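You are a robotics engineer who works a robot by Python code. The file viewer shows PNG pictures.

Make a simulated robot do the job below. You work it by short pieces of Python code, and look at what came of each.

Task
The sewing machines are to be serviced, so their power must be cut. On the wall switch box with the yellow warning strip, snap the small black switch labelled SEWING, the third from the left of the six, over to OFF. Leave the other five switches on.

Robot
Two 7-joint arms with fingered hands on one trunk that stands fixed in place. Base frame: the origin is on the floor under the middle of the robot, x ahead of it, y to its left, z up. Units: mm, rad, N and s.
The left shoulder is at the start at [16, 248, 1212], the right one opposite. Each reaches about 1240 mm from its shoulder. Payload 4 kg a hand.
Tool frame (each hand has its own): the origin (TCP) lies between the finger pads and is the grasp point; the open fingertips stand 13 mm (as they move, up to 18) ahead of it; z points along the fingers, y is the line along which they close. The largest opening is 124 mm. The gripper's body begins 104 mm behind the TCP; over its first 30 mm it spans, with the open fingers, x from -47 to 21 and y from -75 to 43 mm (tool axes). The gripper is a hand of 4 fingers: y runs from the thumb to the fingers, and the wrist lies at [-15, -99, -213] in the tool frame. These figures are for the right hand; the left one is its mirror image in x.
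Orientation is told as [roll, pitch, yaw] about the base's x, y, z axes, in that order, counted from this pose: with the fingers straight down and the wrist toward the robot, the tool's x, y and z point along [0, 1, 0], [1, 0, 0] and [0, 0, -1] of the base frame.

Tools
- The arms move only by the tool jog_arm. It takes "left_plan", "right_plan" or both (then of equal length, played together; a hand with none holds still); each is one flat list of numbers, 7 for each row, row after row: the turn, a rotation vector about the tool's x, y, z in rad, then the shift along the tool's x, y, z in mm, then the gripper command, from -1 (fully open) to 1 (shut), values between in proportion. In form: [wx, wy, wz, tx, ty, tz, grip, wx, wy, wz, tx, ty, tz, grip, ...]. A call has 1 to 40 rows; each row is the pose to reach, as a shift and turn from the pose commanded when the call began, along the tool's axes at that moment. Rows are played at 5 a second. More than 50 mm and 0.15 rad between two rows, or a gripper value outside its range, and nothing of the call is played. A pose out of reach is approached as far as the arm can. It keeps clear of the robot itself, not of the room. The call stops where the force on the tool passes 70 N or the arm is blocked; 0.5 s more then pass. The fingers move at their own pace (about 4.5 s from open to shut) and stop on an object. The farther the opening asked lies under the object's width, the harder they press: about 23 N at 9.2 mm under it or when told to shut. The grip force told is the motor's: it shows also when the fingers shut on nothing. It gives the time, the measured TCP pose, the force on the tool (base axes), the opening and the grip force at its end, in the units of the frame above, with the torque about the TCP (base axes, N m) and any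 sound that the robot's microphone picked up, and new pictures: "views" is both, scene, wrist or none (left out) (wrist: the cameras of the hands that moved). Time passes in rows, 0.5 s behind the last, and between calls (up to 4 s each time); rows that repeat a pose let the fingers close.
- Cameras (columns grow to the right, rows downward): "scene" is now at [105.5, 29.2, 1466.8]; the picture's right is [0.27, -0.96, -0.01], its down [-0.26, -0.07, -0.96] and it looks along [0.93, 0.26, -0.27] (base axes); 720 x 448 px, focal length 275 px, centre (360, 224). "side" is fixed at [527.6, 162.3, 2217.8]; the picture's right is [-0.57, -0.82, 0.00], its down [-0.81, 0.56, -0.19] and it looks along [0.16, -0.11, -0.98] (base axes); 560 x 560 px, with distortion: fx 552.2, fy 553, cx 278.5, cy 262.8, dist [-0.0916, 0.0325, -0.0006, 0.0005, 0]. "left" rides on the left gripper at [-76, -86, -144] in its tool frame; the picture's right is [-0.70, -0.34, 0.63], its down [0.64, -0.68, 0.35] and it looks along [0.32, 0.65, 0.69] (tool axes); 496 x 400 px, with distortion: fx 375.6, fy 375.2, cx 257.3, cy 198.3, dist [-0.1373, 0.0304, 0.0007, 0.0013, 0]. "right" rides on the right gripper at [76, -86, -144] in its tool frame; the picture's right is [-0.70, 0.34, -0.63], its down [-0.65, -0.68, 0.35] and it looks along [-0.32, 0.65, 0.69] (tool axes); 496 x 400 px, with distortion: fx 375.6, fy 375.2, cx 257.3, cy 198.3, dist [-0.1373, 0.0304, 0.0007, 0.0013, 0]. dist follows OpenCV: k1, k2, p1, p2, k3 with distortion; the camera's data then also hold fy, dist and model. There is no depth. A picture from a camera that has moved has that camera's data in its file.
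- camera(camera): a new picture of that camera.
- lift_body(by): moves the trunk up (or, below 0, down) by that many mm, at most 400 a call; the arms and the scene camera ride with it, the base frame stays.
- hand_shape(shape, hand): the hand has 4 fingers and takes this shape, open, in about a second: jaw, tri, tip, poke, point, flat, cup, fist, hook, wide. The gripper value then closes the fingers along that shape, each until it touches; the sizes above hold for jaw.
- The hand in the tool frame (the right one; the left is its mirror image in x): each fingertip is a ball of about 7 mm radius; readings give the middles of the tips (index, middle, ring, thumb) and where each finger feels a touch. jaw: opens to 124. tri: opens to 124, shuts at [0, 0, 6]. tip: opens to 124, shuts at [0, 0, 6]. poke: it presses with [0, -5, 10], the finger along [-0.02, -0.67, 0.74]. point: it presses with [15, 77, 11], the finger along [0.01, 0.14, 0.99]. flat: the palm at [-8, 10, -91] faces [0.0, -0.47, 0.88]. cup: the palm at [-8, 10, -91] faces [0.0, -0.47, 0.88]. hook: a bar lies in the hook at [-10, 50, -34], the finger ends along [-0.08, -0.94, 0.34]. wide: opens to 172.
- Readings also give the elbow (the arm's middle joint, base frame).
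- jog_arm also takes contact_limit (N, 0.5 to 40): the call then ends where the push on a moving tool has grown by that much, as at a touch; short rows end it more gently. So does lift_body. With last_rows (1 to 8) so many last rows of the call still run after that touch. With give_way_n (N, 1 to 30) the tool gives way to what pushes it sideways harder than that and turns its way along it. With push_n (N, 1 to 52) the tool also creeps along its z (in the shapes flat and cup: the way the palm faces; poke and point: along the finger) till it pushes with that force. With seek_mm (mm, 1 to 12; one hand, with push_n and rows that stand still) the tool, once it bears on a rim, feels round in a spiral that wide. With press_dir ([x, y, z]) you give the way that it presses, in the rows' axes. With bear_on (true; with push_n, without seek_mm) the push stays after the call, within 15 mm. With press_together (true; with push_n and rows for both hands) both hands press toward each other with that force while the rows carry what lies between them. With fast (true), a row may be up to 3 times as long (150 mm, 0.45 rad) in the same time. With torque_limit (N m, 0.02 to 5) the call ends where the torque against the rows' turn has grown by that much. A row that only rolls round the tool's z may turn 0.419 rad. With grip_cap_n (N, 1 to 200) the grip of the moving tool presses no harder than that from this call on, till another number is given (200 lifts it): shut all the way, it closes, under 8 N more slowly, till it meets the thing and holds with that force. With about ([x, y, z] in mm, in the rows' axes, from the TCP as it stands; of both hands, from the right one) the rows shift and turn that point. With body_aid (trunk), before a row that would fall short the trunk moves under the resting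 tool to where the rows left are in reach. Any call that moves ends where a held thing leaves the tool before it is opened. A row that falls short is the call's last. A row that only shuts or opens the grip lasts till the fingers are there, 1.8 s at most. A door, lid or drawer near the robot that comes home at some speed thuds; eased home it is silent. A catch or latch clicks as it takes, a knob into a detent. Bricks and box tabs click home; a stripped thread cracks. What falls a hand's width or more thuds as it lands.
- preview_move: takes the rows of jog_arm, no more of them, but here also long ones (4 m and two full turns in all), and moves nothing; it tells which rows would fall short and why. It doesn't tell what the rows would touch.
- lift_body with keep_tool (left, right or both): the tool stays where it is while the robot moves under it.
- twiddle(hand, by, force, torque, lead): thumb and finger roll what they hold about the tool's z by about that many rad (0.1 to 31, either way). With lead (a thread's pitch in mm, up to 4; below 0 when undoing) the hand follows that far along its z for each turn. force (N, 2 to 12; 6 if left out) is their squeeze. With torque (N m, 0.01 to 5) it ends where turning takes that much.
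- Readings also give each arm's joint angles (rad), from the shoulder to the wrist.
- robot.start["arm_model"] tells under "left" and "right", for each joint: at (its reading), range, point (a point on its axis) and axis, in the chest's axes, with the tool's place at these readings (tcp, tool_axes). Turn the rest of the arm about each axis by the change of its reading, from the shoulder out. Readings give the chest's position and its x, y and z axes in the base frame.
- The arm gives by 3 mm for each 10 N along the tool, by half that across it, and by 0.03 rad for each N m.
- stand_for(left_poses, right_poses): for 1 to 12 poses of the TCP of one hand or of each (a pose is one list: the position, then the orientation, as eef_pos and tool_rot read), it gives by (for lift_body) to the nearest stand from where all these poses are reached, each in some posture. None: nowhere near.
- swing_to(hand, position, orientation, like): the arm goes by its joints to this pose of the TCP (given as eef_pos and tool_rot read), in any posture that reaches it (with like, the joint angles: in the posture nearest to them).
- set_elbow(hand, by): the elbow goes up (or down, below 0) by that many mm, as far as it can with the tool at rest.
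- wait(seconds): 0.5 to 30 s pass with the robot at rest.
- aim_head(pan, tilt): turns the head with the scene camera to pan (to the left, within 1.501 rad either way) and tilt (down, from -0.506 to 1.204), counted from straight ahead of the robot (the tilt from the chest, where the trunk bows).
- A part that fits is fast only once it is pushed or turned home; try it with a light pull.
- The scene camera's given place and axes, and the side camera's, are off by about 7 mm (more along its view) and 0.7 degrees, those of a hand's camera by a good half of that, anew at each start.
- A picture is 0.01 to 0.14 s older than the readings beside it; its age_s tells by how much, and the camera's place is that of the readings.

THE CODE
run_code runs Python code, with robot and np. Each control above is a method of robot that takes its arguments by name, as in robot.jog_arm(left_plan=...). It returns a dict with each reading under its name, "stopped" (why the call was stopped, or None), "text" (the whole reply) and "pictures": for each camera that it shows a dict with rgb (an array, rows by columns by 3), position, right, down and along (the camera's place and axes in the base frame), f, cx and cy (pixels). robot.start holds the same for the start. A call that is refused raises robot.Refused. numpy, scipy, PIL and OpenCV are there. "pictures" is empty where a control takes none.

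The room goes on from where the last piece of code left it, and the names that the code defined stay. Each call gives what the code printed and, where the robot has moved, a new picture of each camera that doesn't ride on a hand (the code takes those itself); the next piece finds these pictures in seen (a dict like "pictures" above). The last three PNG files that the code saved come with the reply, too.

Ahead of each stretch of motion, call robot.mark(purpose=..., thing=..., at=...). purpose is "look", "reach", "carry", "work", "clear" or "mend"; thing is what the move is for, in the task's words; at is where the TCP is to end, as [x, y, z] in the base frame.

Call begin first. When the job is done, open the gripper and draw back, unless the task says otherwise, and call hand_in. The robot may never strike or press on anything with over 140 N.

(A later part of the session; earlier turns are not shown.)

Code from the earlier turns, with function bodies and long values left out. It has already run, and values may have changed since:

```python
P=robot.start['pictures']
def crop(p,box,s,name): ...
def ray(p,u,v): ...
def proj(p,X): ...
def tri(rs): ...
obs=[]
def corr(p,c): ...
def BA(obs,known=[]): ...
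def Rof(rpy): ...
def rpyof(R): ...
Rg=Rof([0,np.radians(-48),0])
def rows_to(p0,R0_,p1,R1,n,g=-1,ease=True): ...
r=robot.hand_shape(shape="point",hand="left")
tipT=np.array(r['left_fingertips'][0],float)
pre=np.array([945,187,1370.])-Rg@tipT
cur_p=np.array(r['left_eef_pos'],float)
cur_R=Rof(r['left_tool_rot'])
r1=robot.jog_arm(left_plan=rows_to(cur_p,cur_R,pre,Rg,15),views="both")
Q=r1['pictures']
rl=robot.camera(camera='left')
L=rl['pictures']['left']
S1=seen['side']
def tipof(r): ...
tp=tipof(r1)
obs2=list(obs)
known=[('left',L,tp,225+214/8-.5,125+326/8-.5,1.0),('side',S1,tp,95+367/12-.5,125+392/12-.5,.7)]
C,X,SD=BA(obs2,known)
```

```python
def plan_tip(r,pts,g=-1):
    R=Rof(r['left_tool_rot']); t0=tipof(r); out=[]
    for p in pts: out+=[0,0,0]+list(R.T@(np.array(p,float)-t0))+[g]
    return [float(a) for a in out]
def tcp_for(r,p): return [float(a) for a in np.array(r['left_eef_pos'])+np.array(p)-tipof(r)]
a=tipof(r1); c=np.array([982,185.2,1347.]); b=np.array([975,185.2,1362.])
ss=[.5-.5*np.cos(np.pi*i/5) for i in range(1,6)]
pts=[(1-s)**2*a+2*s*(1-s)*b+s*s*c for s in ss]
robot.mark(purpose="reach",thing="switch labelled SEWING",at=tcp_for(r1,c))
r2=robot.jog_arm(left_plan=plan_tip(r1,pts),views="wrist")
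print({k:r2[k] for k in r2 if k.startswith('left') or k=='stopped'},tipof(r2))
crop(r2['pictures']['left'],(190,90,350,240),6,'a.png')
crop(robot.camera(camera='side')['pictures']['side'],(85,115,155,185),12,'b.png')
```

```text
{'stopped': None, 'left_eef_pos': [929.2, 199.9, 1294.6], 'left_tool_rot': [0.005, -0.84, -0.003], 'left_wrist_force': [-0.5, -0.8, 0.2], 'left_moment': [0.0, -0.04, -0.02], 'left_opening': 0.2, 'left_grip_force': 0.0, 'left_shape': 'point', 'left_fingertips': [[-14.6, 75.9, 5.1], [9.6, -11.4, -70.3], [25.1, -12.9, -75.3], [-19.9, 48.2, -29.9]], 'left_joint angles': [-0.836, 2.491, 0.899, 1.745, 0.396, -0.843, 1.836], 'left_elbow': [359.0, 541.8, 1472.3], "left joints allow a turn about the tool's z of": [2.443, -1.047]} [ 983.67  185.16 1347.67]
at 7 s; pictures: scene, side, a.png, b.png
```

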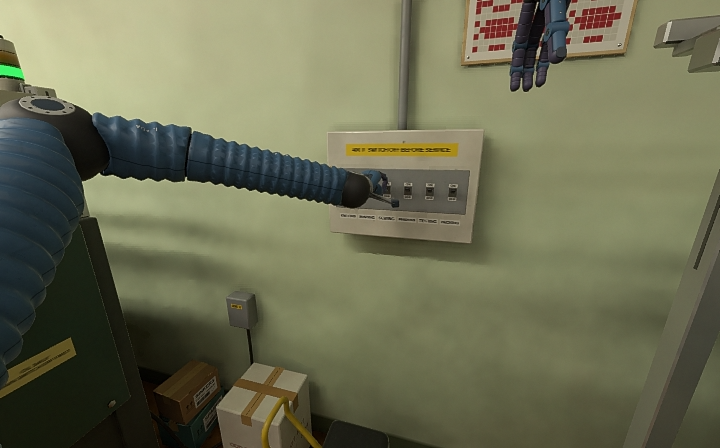

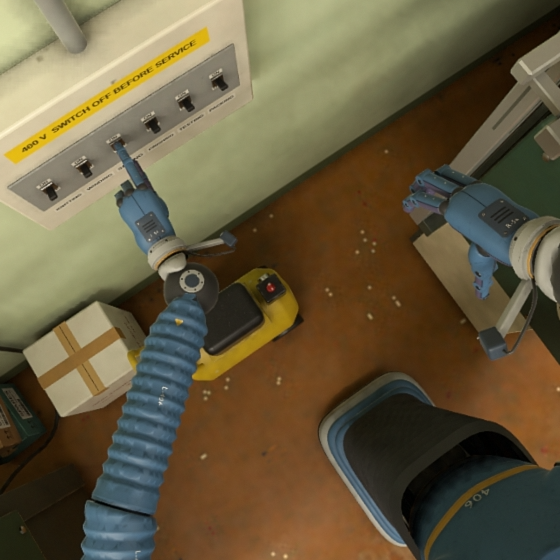

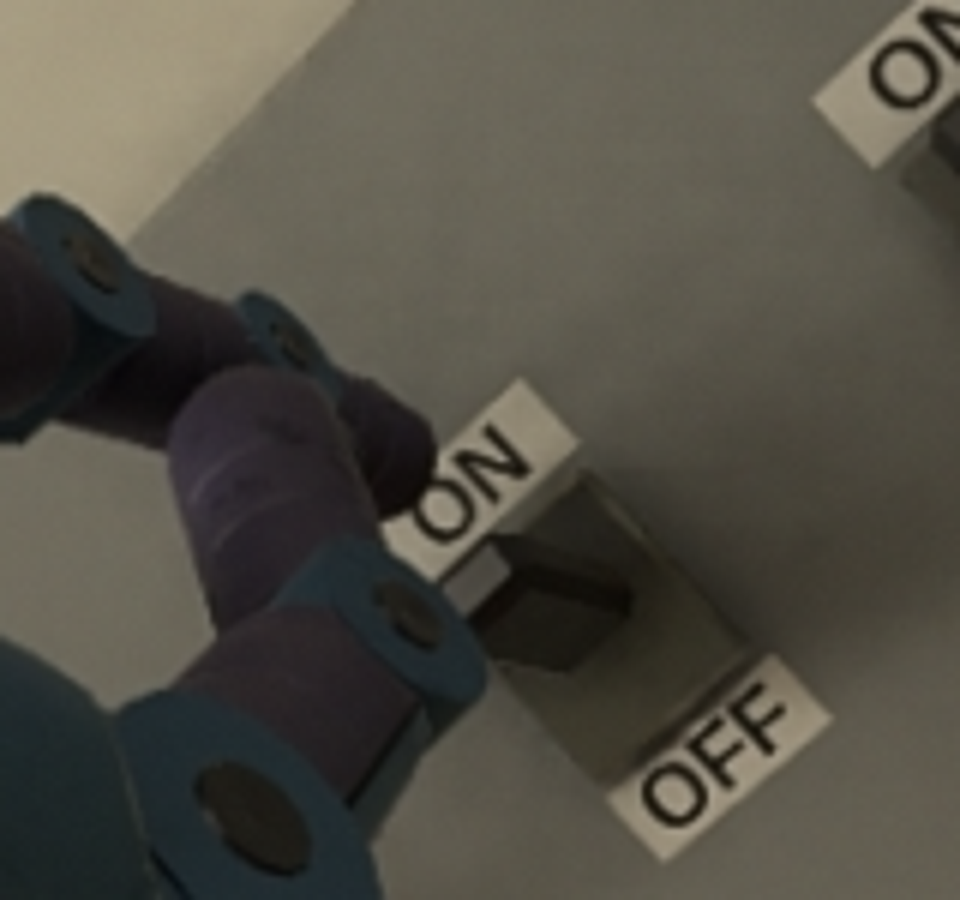

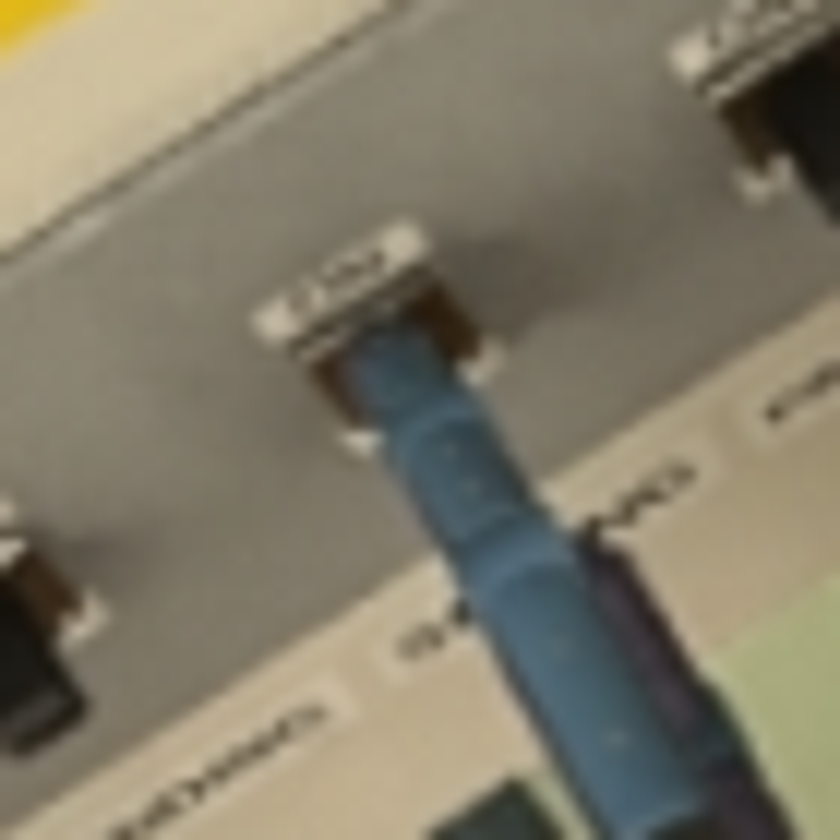

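```python
pts=[[982.5,185.2,1343],[981.5,185.2,1338.5],[981,185.2,1334],[980.5,185.2,1330],[980.5,185.2,1326.5],[980.5,185.2,1323.5],[980.5,185.2,1321.5]]
robot.mark(purpose="work",thing="switch labelled SEWING",at=tcp_for(r2,pts[-1]))
r3=robot.jog_arm(left_plan=plan_tip(r2,pts),contact_limit=18,views="wrist")
print(r3['text'],tipof(r3))
crop(r3['pictures']['left'],(170,60,350,230),6,'a.png')
crop(robot.camera(camera='side')['pictures']['side'],(85,115,155,185),12,'b.png')
```

```text
t: 8.8
left_eef_pos: [925.1, 200.2, 1268.7]
left_tool_rot: [0.007, -0.84, -0.003]
left_wrist_force: [1.2, -0.4, 0.6]
left_moment: [-0.03, -0.01, 0.04]
left_opening: 116.4
left_grip_force: 0.0
left_shape: point
left_fingertips: [[-15.0, 75.6, 5.0], [9.6, -11.4, -70.3], [25.1, -12.9, -75.3], [-19.9, 48.2, -29.9]]
left_joint angles: [-0.867, 2.48, 0.901, 1.768, 0.347, -0.867, 1.868]
left_elbow: [365.0, 546.2, 1460.9]
right_eef_pos: [528.3, -87.6, 1554.2]
right_tool_rot: [-0.002, 0.002, 0.001]
right_wrist_force: [1.1, 0.2, 0.6]
right_moment: [-0.03, 0.02, -0.01]
right_opening: 124.1
right_grip_force: 0.1
right_shape: jaw
right_fingertips: [[8.1, 68.8, 4.4], [-9.1, 69.4, 5.5], [-25.6, 70.2, 0.2], [1.0, -69.0, 0.9]]
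right_joint angles: [2.592, 0.611, -1.634, 1.726, -1.274, 1.66, -2.025]
right_elbow: [264.3, -516.4, 1583.9]
left joints allow a turn about the tool's z of: [2.618, -1.047]
trunk travel left (down, up): [-369.0, 109.0]
chest position: [-20.0, 0.8, 1212.0]
chest axes: [[0.9994, 0.0, -0.0345], [0.0, 1.0, -0.0005], [0.0345, 0.0005, 0.9994]]
head pan, tilt: [0.271, 0.241]
heard: click [ 979.32  185.07 1321.59]
at 9 s; pictures: scene, side, a.png, b.png
```

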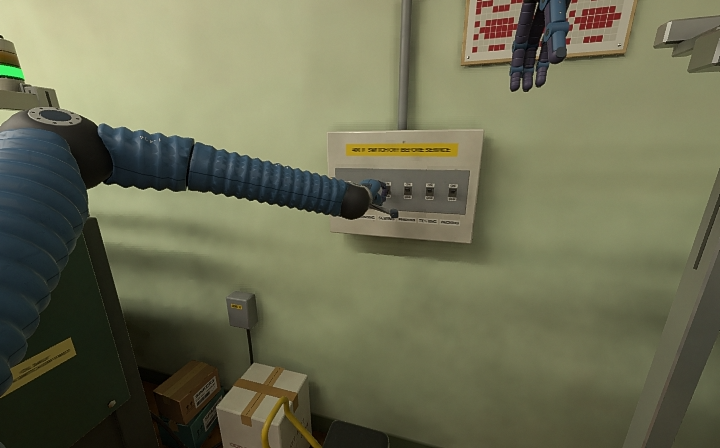

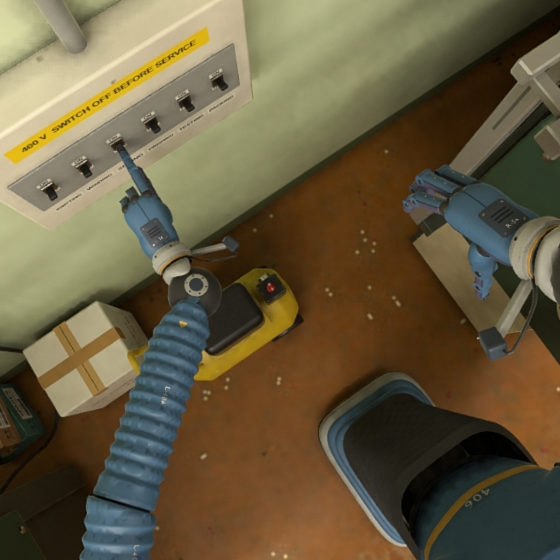

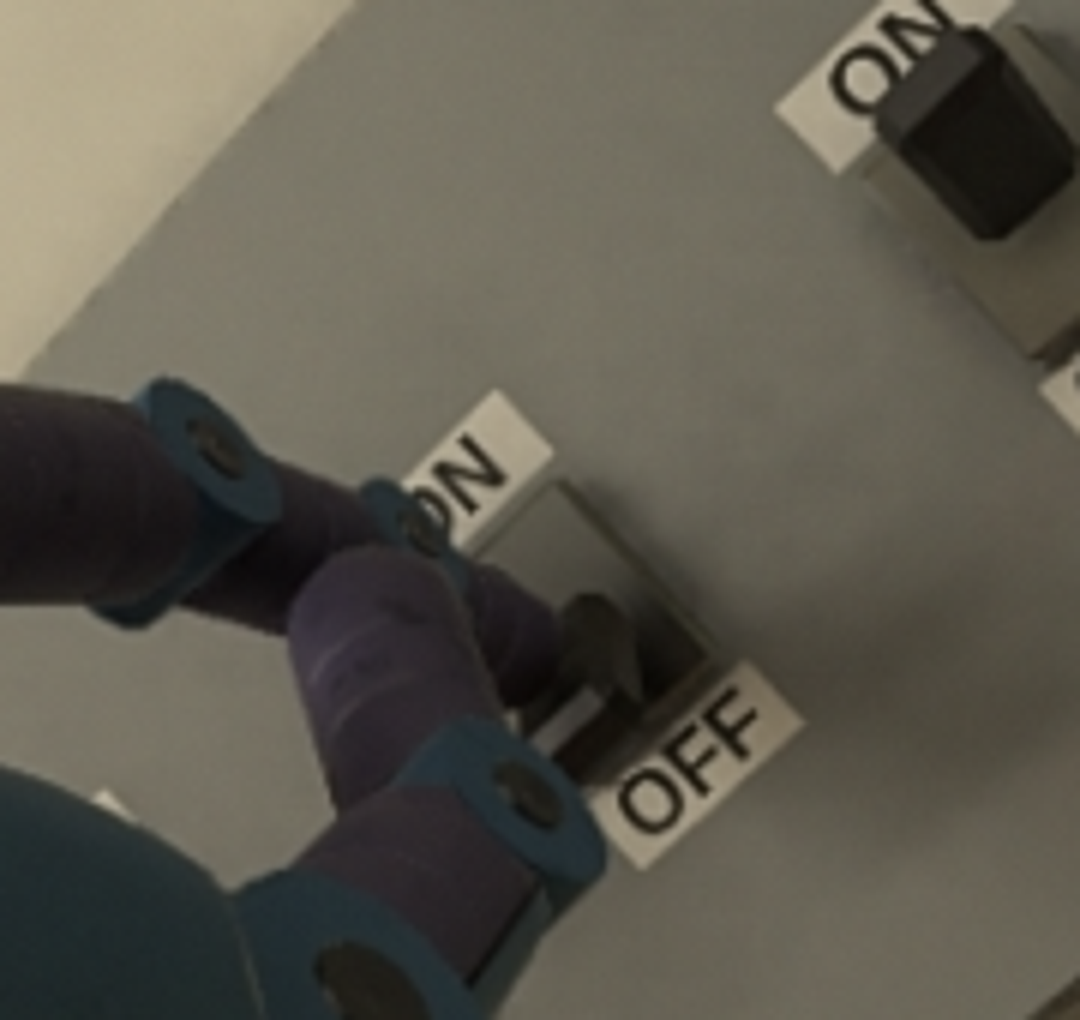

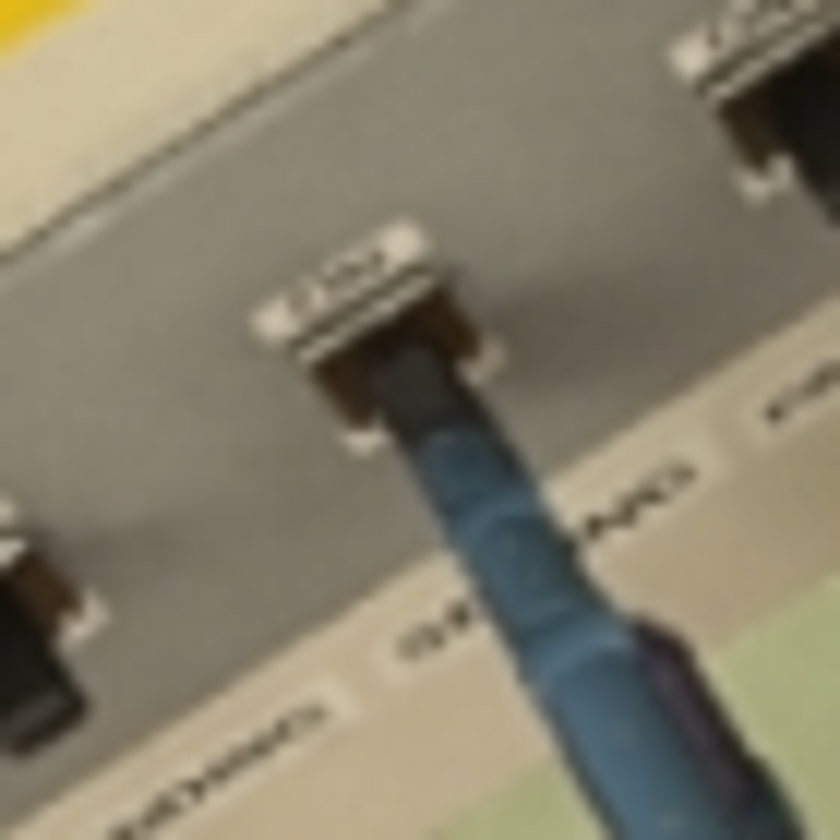

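```python
a=tipof(r3); c=a+[-180,30,60]
pts=[a+(c-a)*(.5-.5*np.cos(np.pi*i/8)) for i in range(1,9)]
robot.mark(purpose="clear",thing="switch labelled SEWING",at=tcp_for(r3,c))
r4=robot.jog_arm(left_plan=plan_tip(r3,pts),views="wrist")
print(r4['stopped'],r4['left_wrist_force'],tipof(r4),r4.get('heard'))
crop(r4['pictures']['left'],(196,40,496,360),3,'a.png')
crop(robot.camera(camera='side')['pictures']['side'],(0,0,280,240),4,'b.png')
crop(robot.camera(camera='right')['pictures']['right'],(70,0,310,135),4,'c.png')
```

```text
None [-0.5, 0.5, 0.7] [ 796.69  215.41 1380.7 ] None
at 11 s; pictures: scene, side, a.png, b.png, c.png
```

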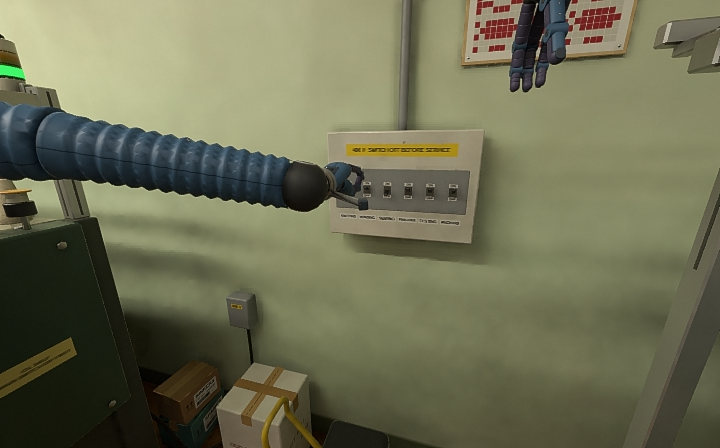

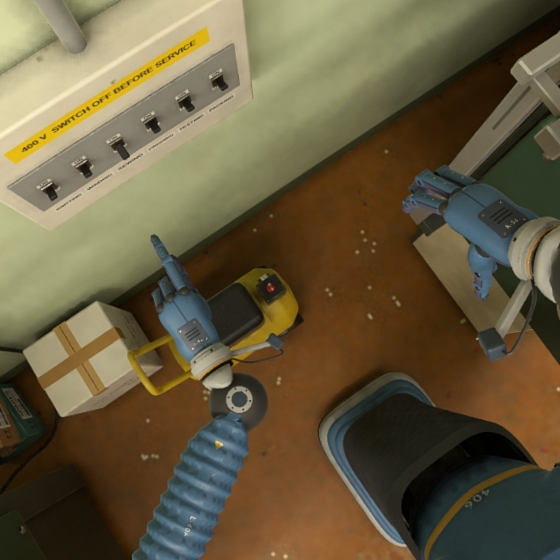

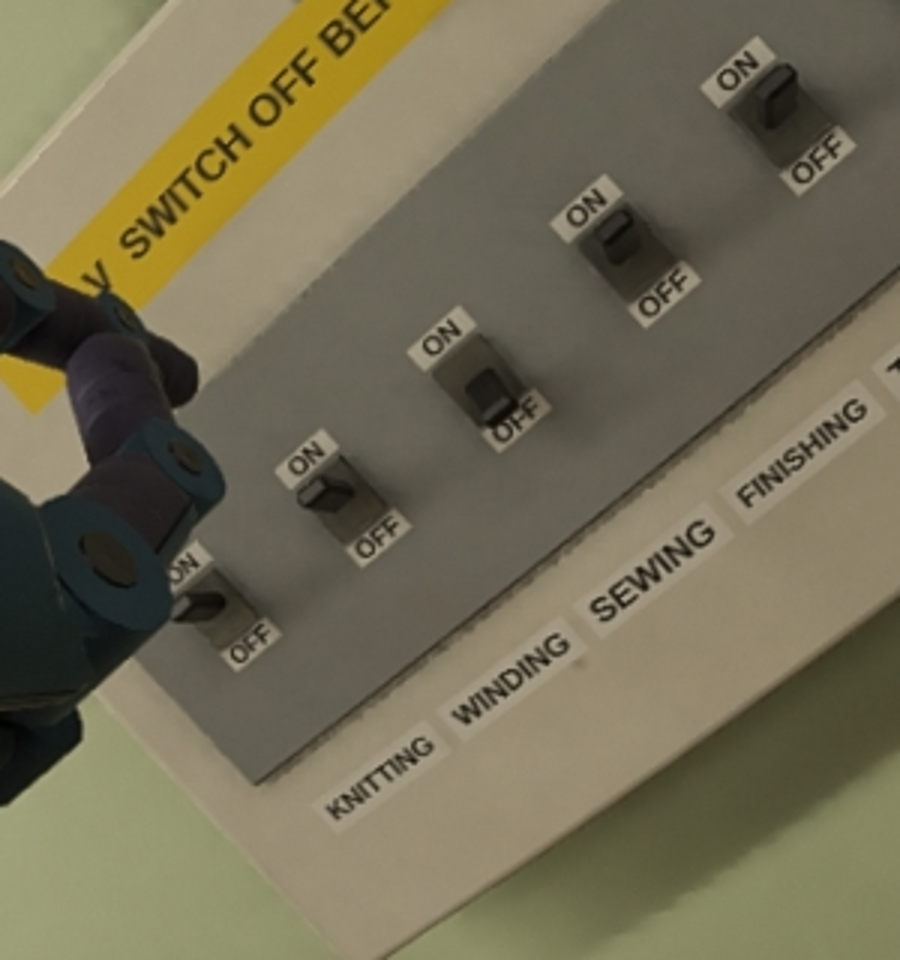

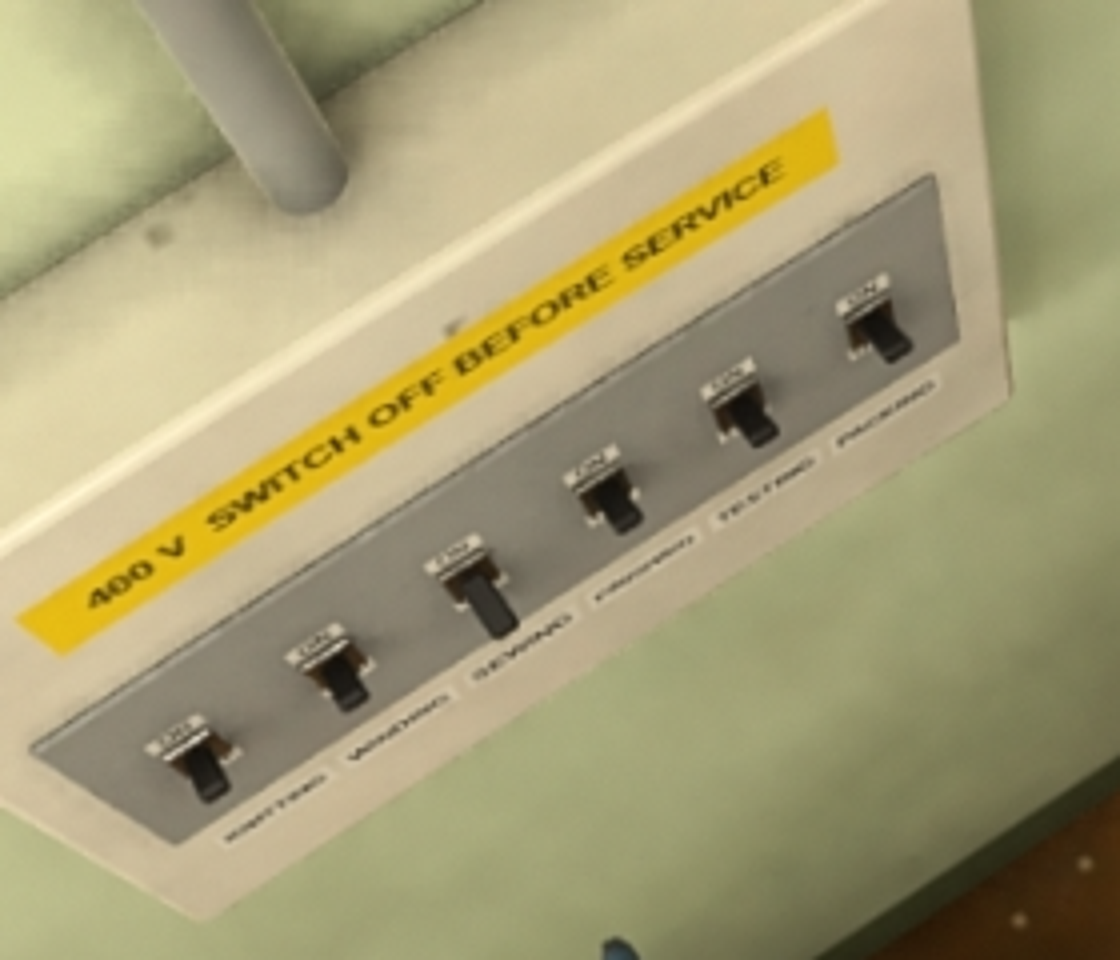

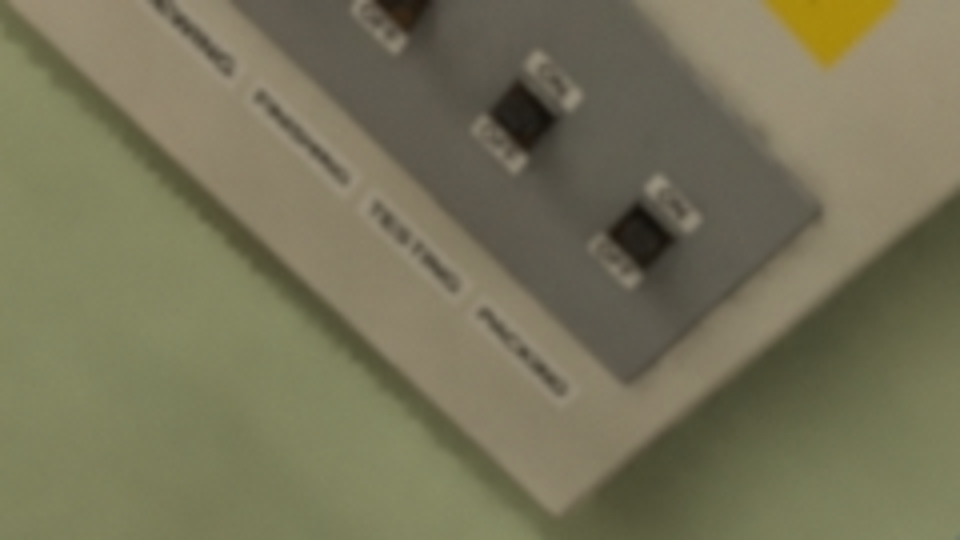

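Request:
hand_in()

```text
Handed in.
```

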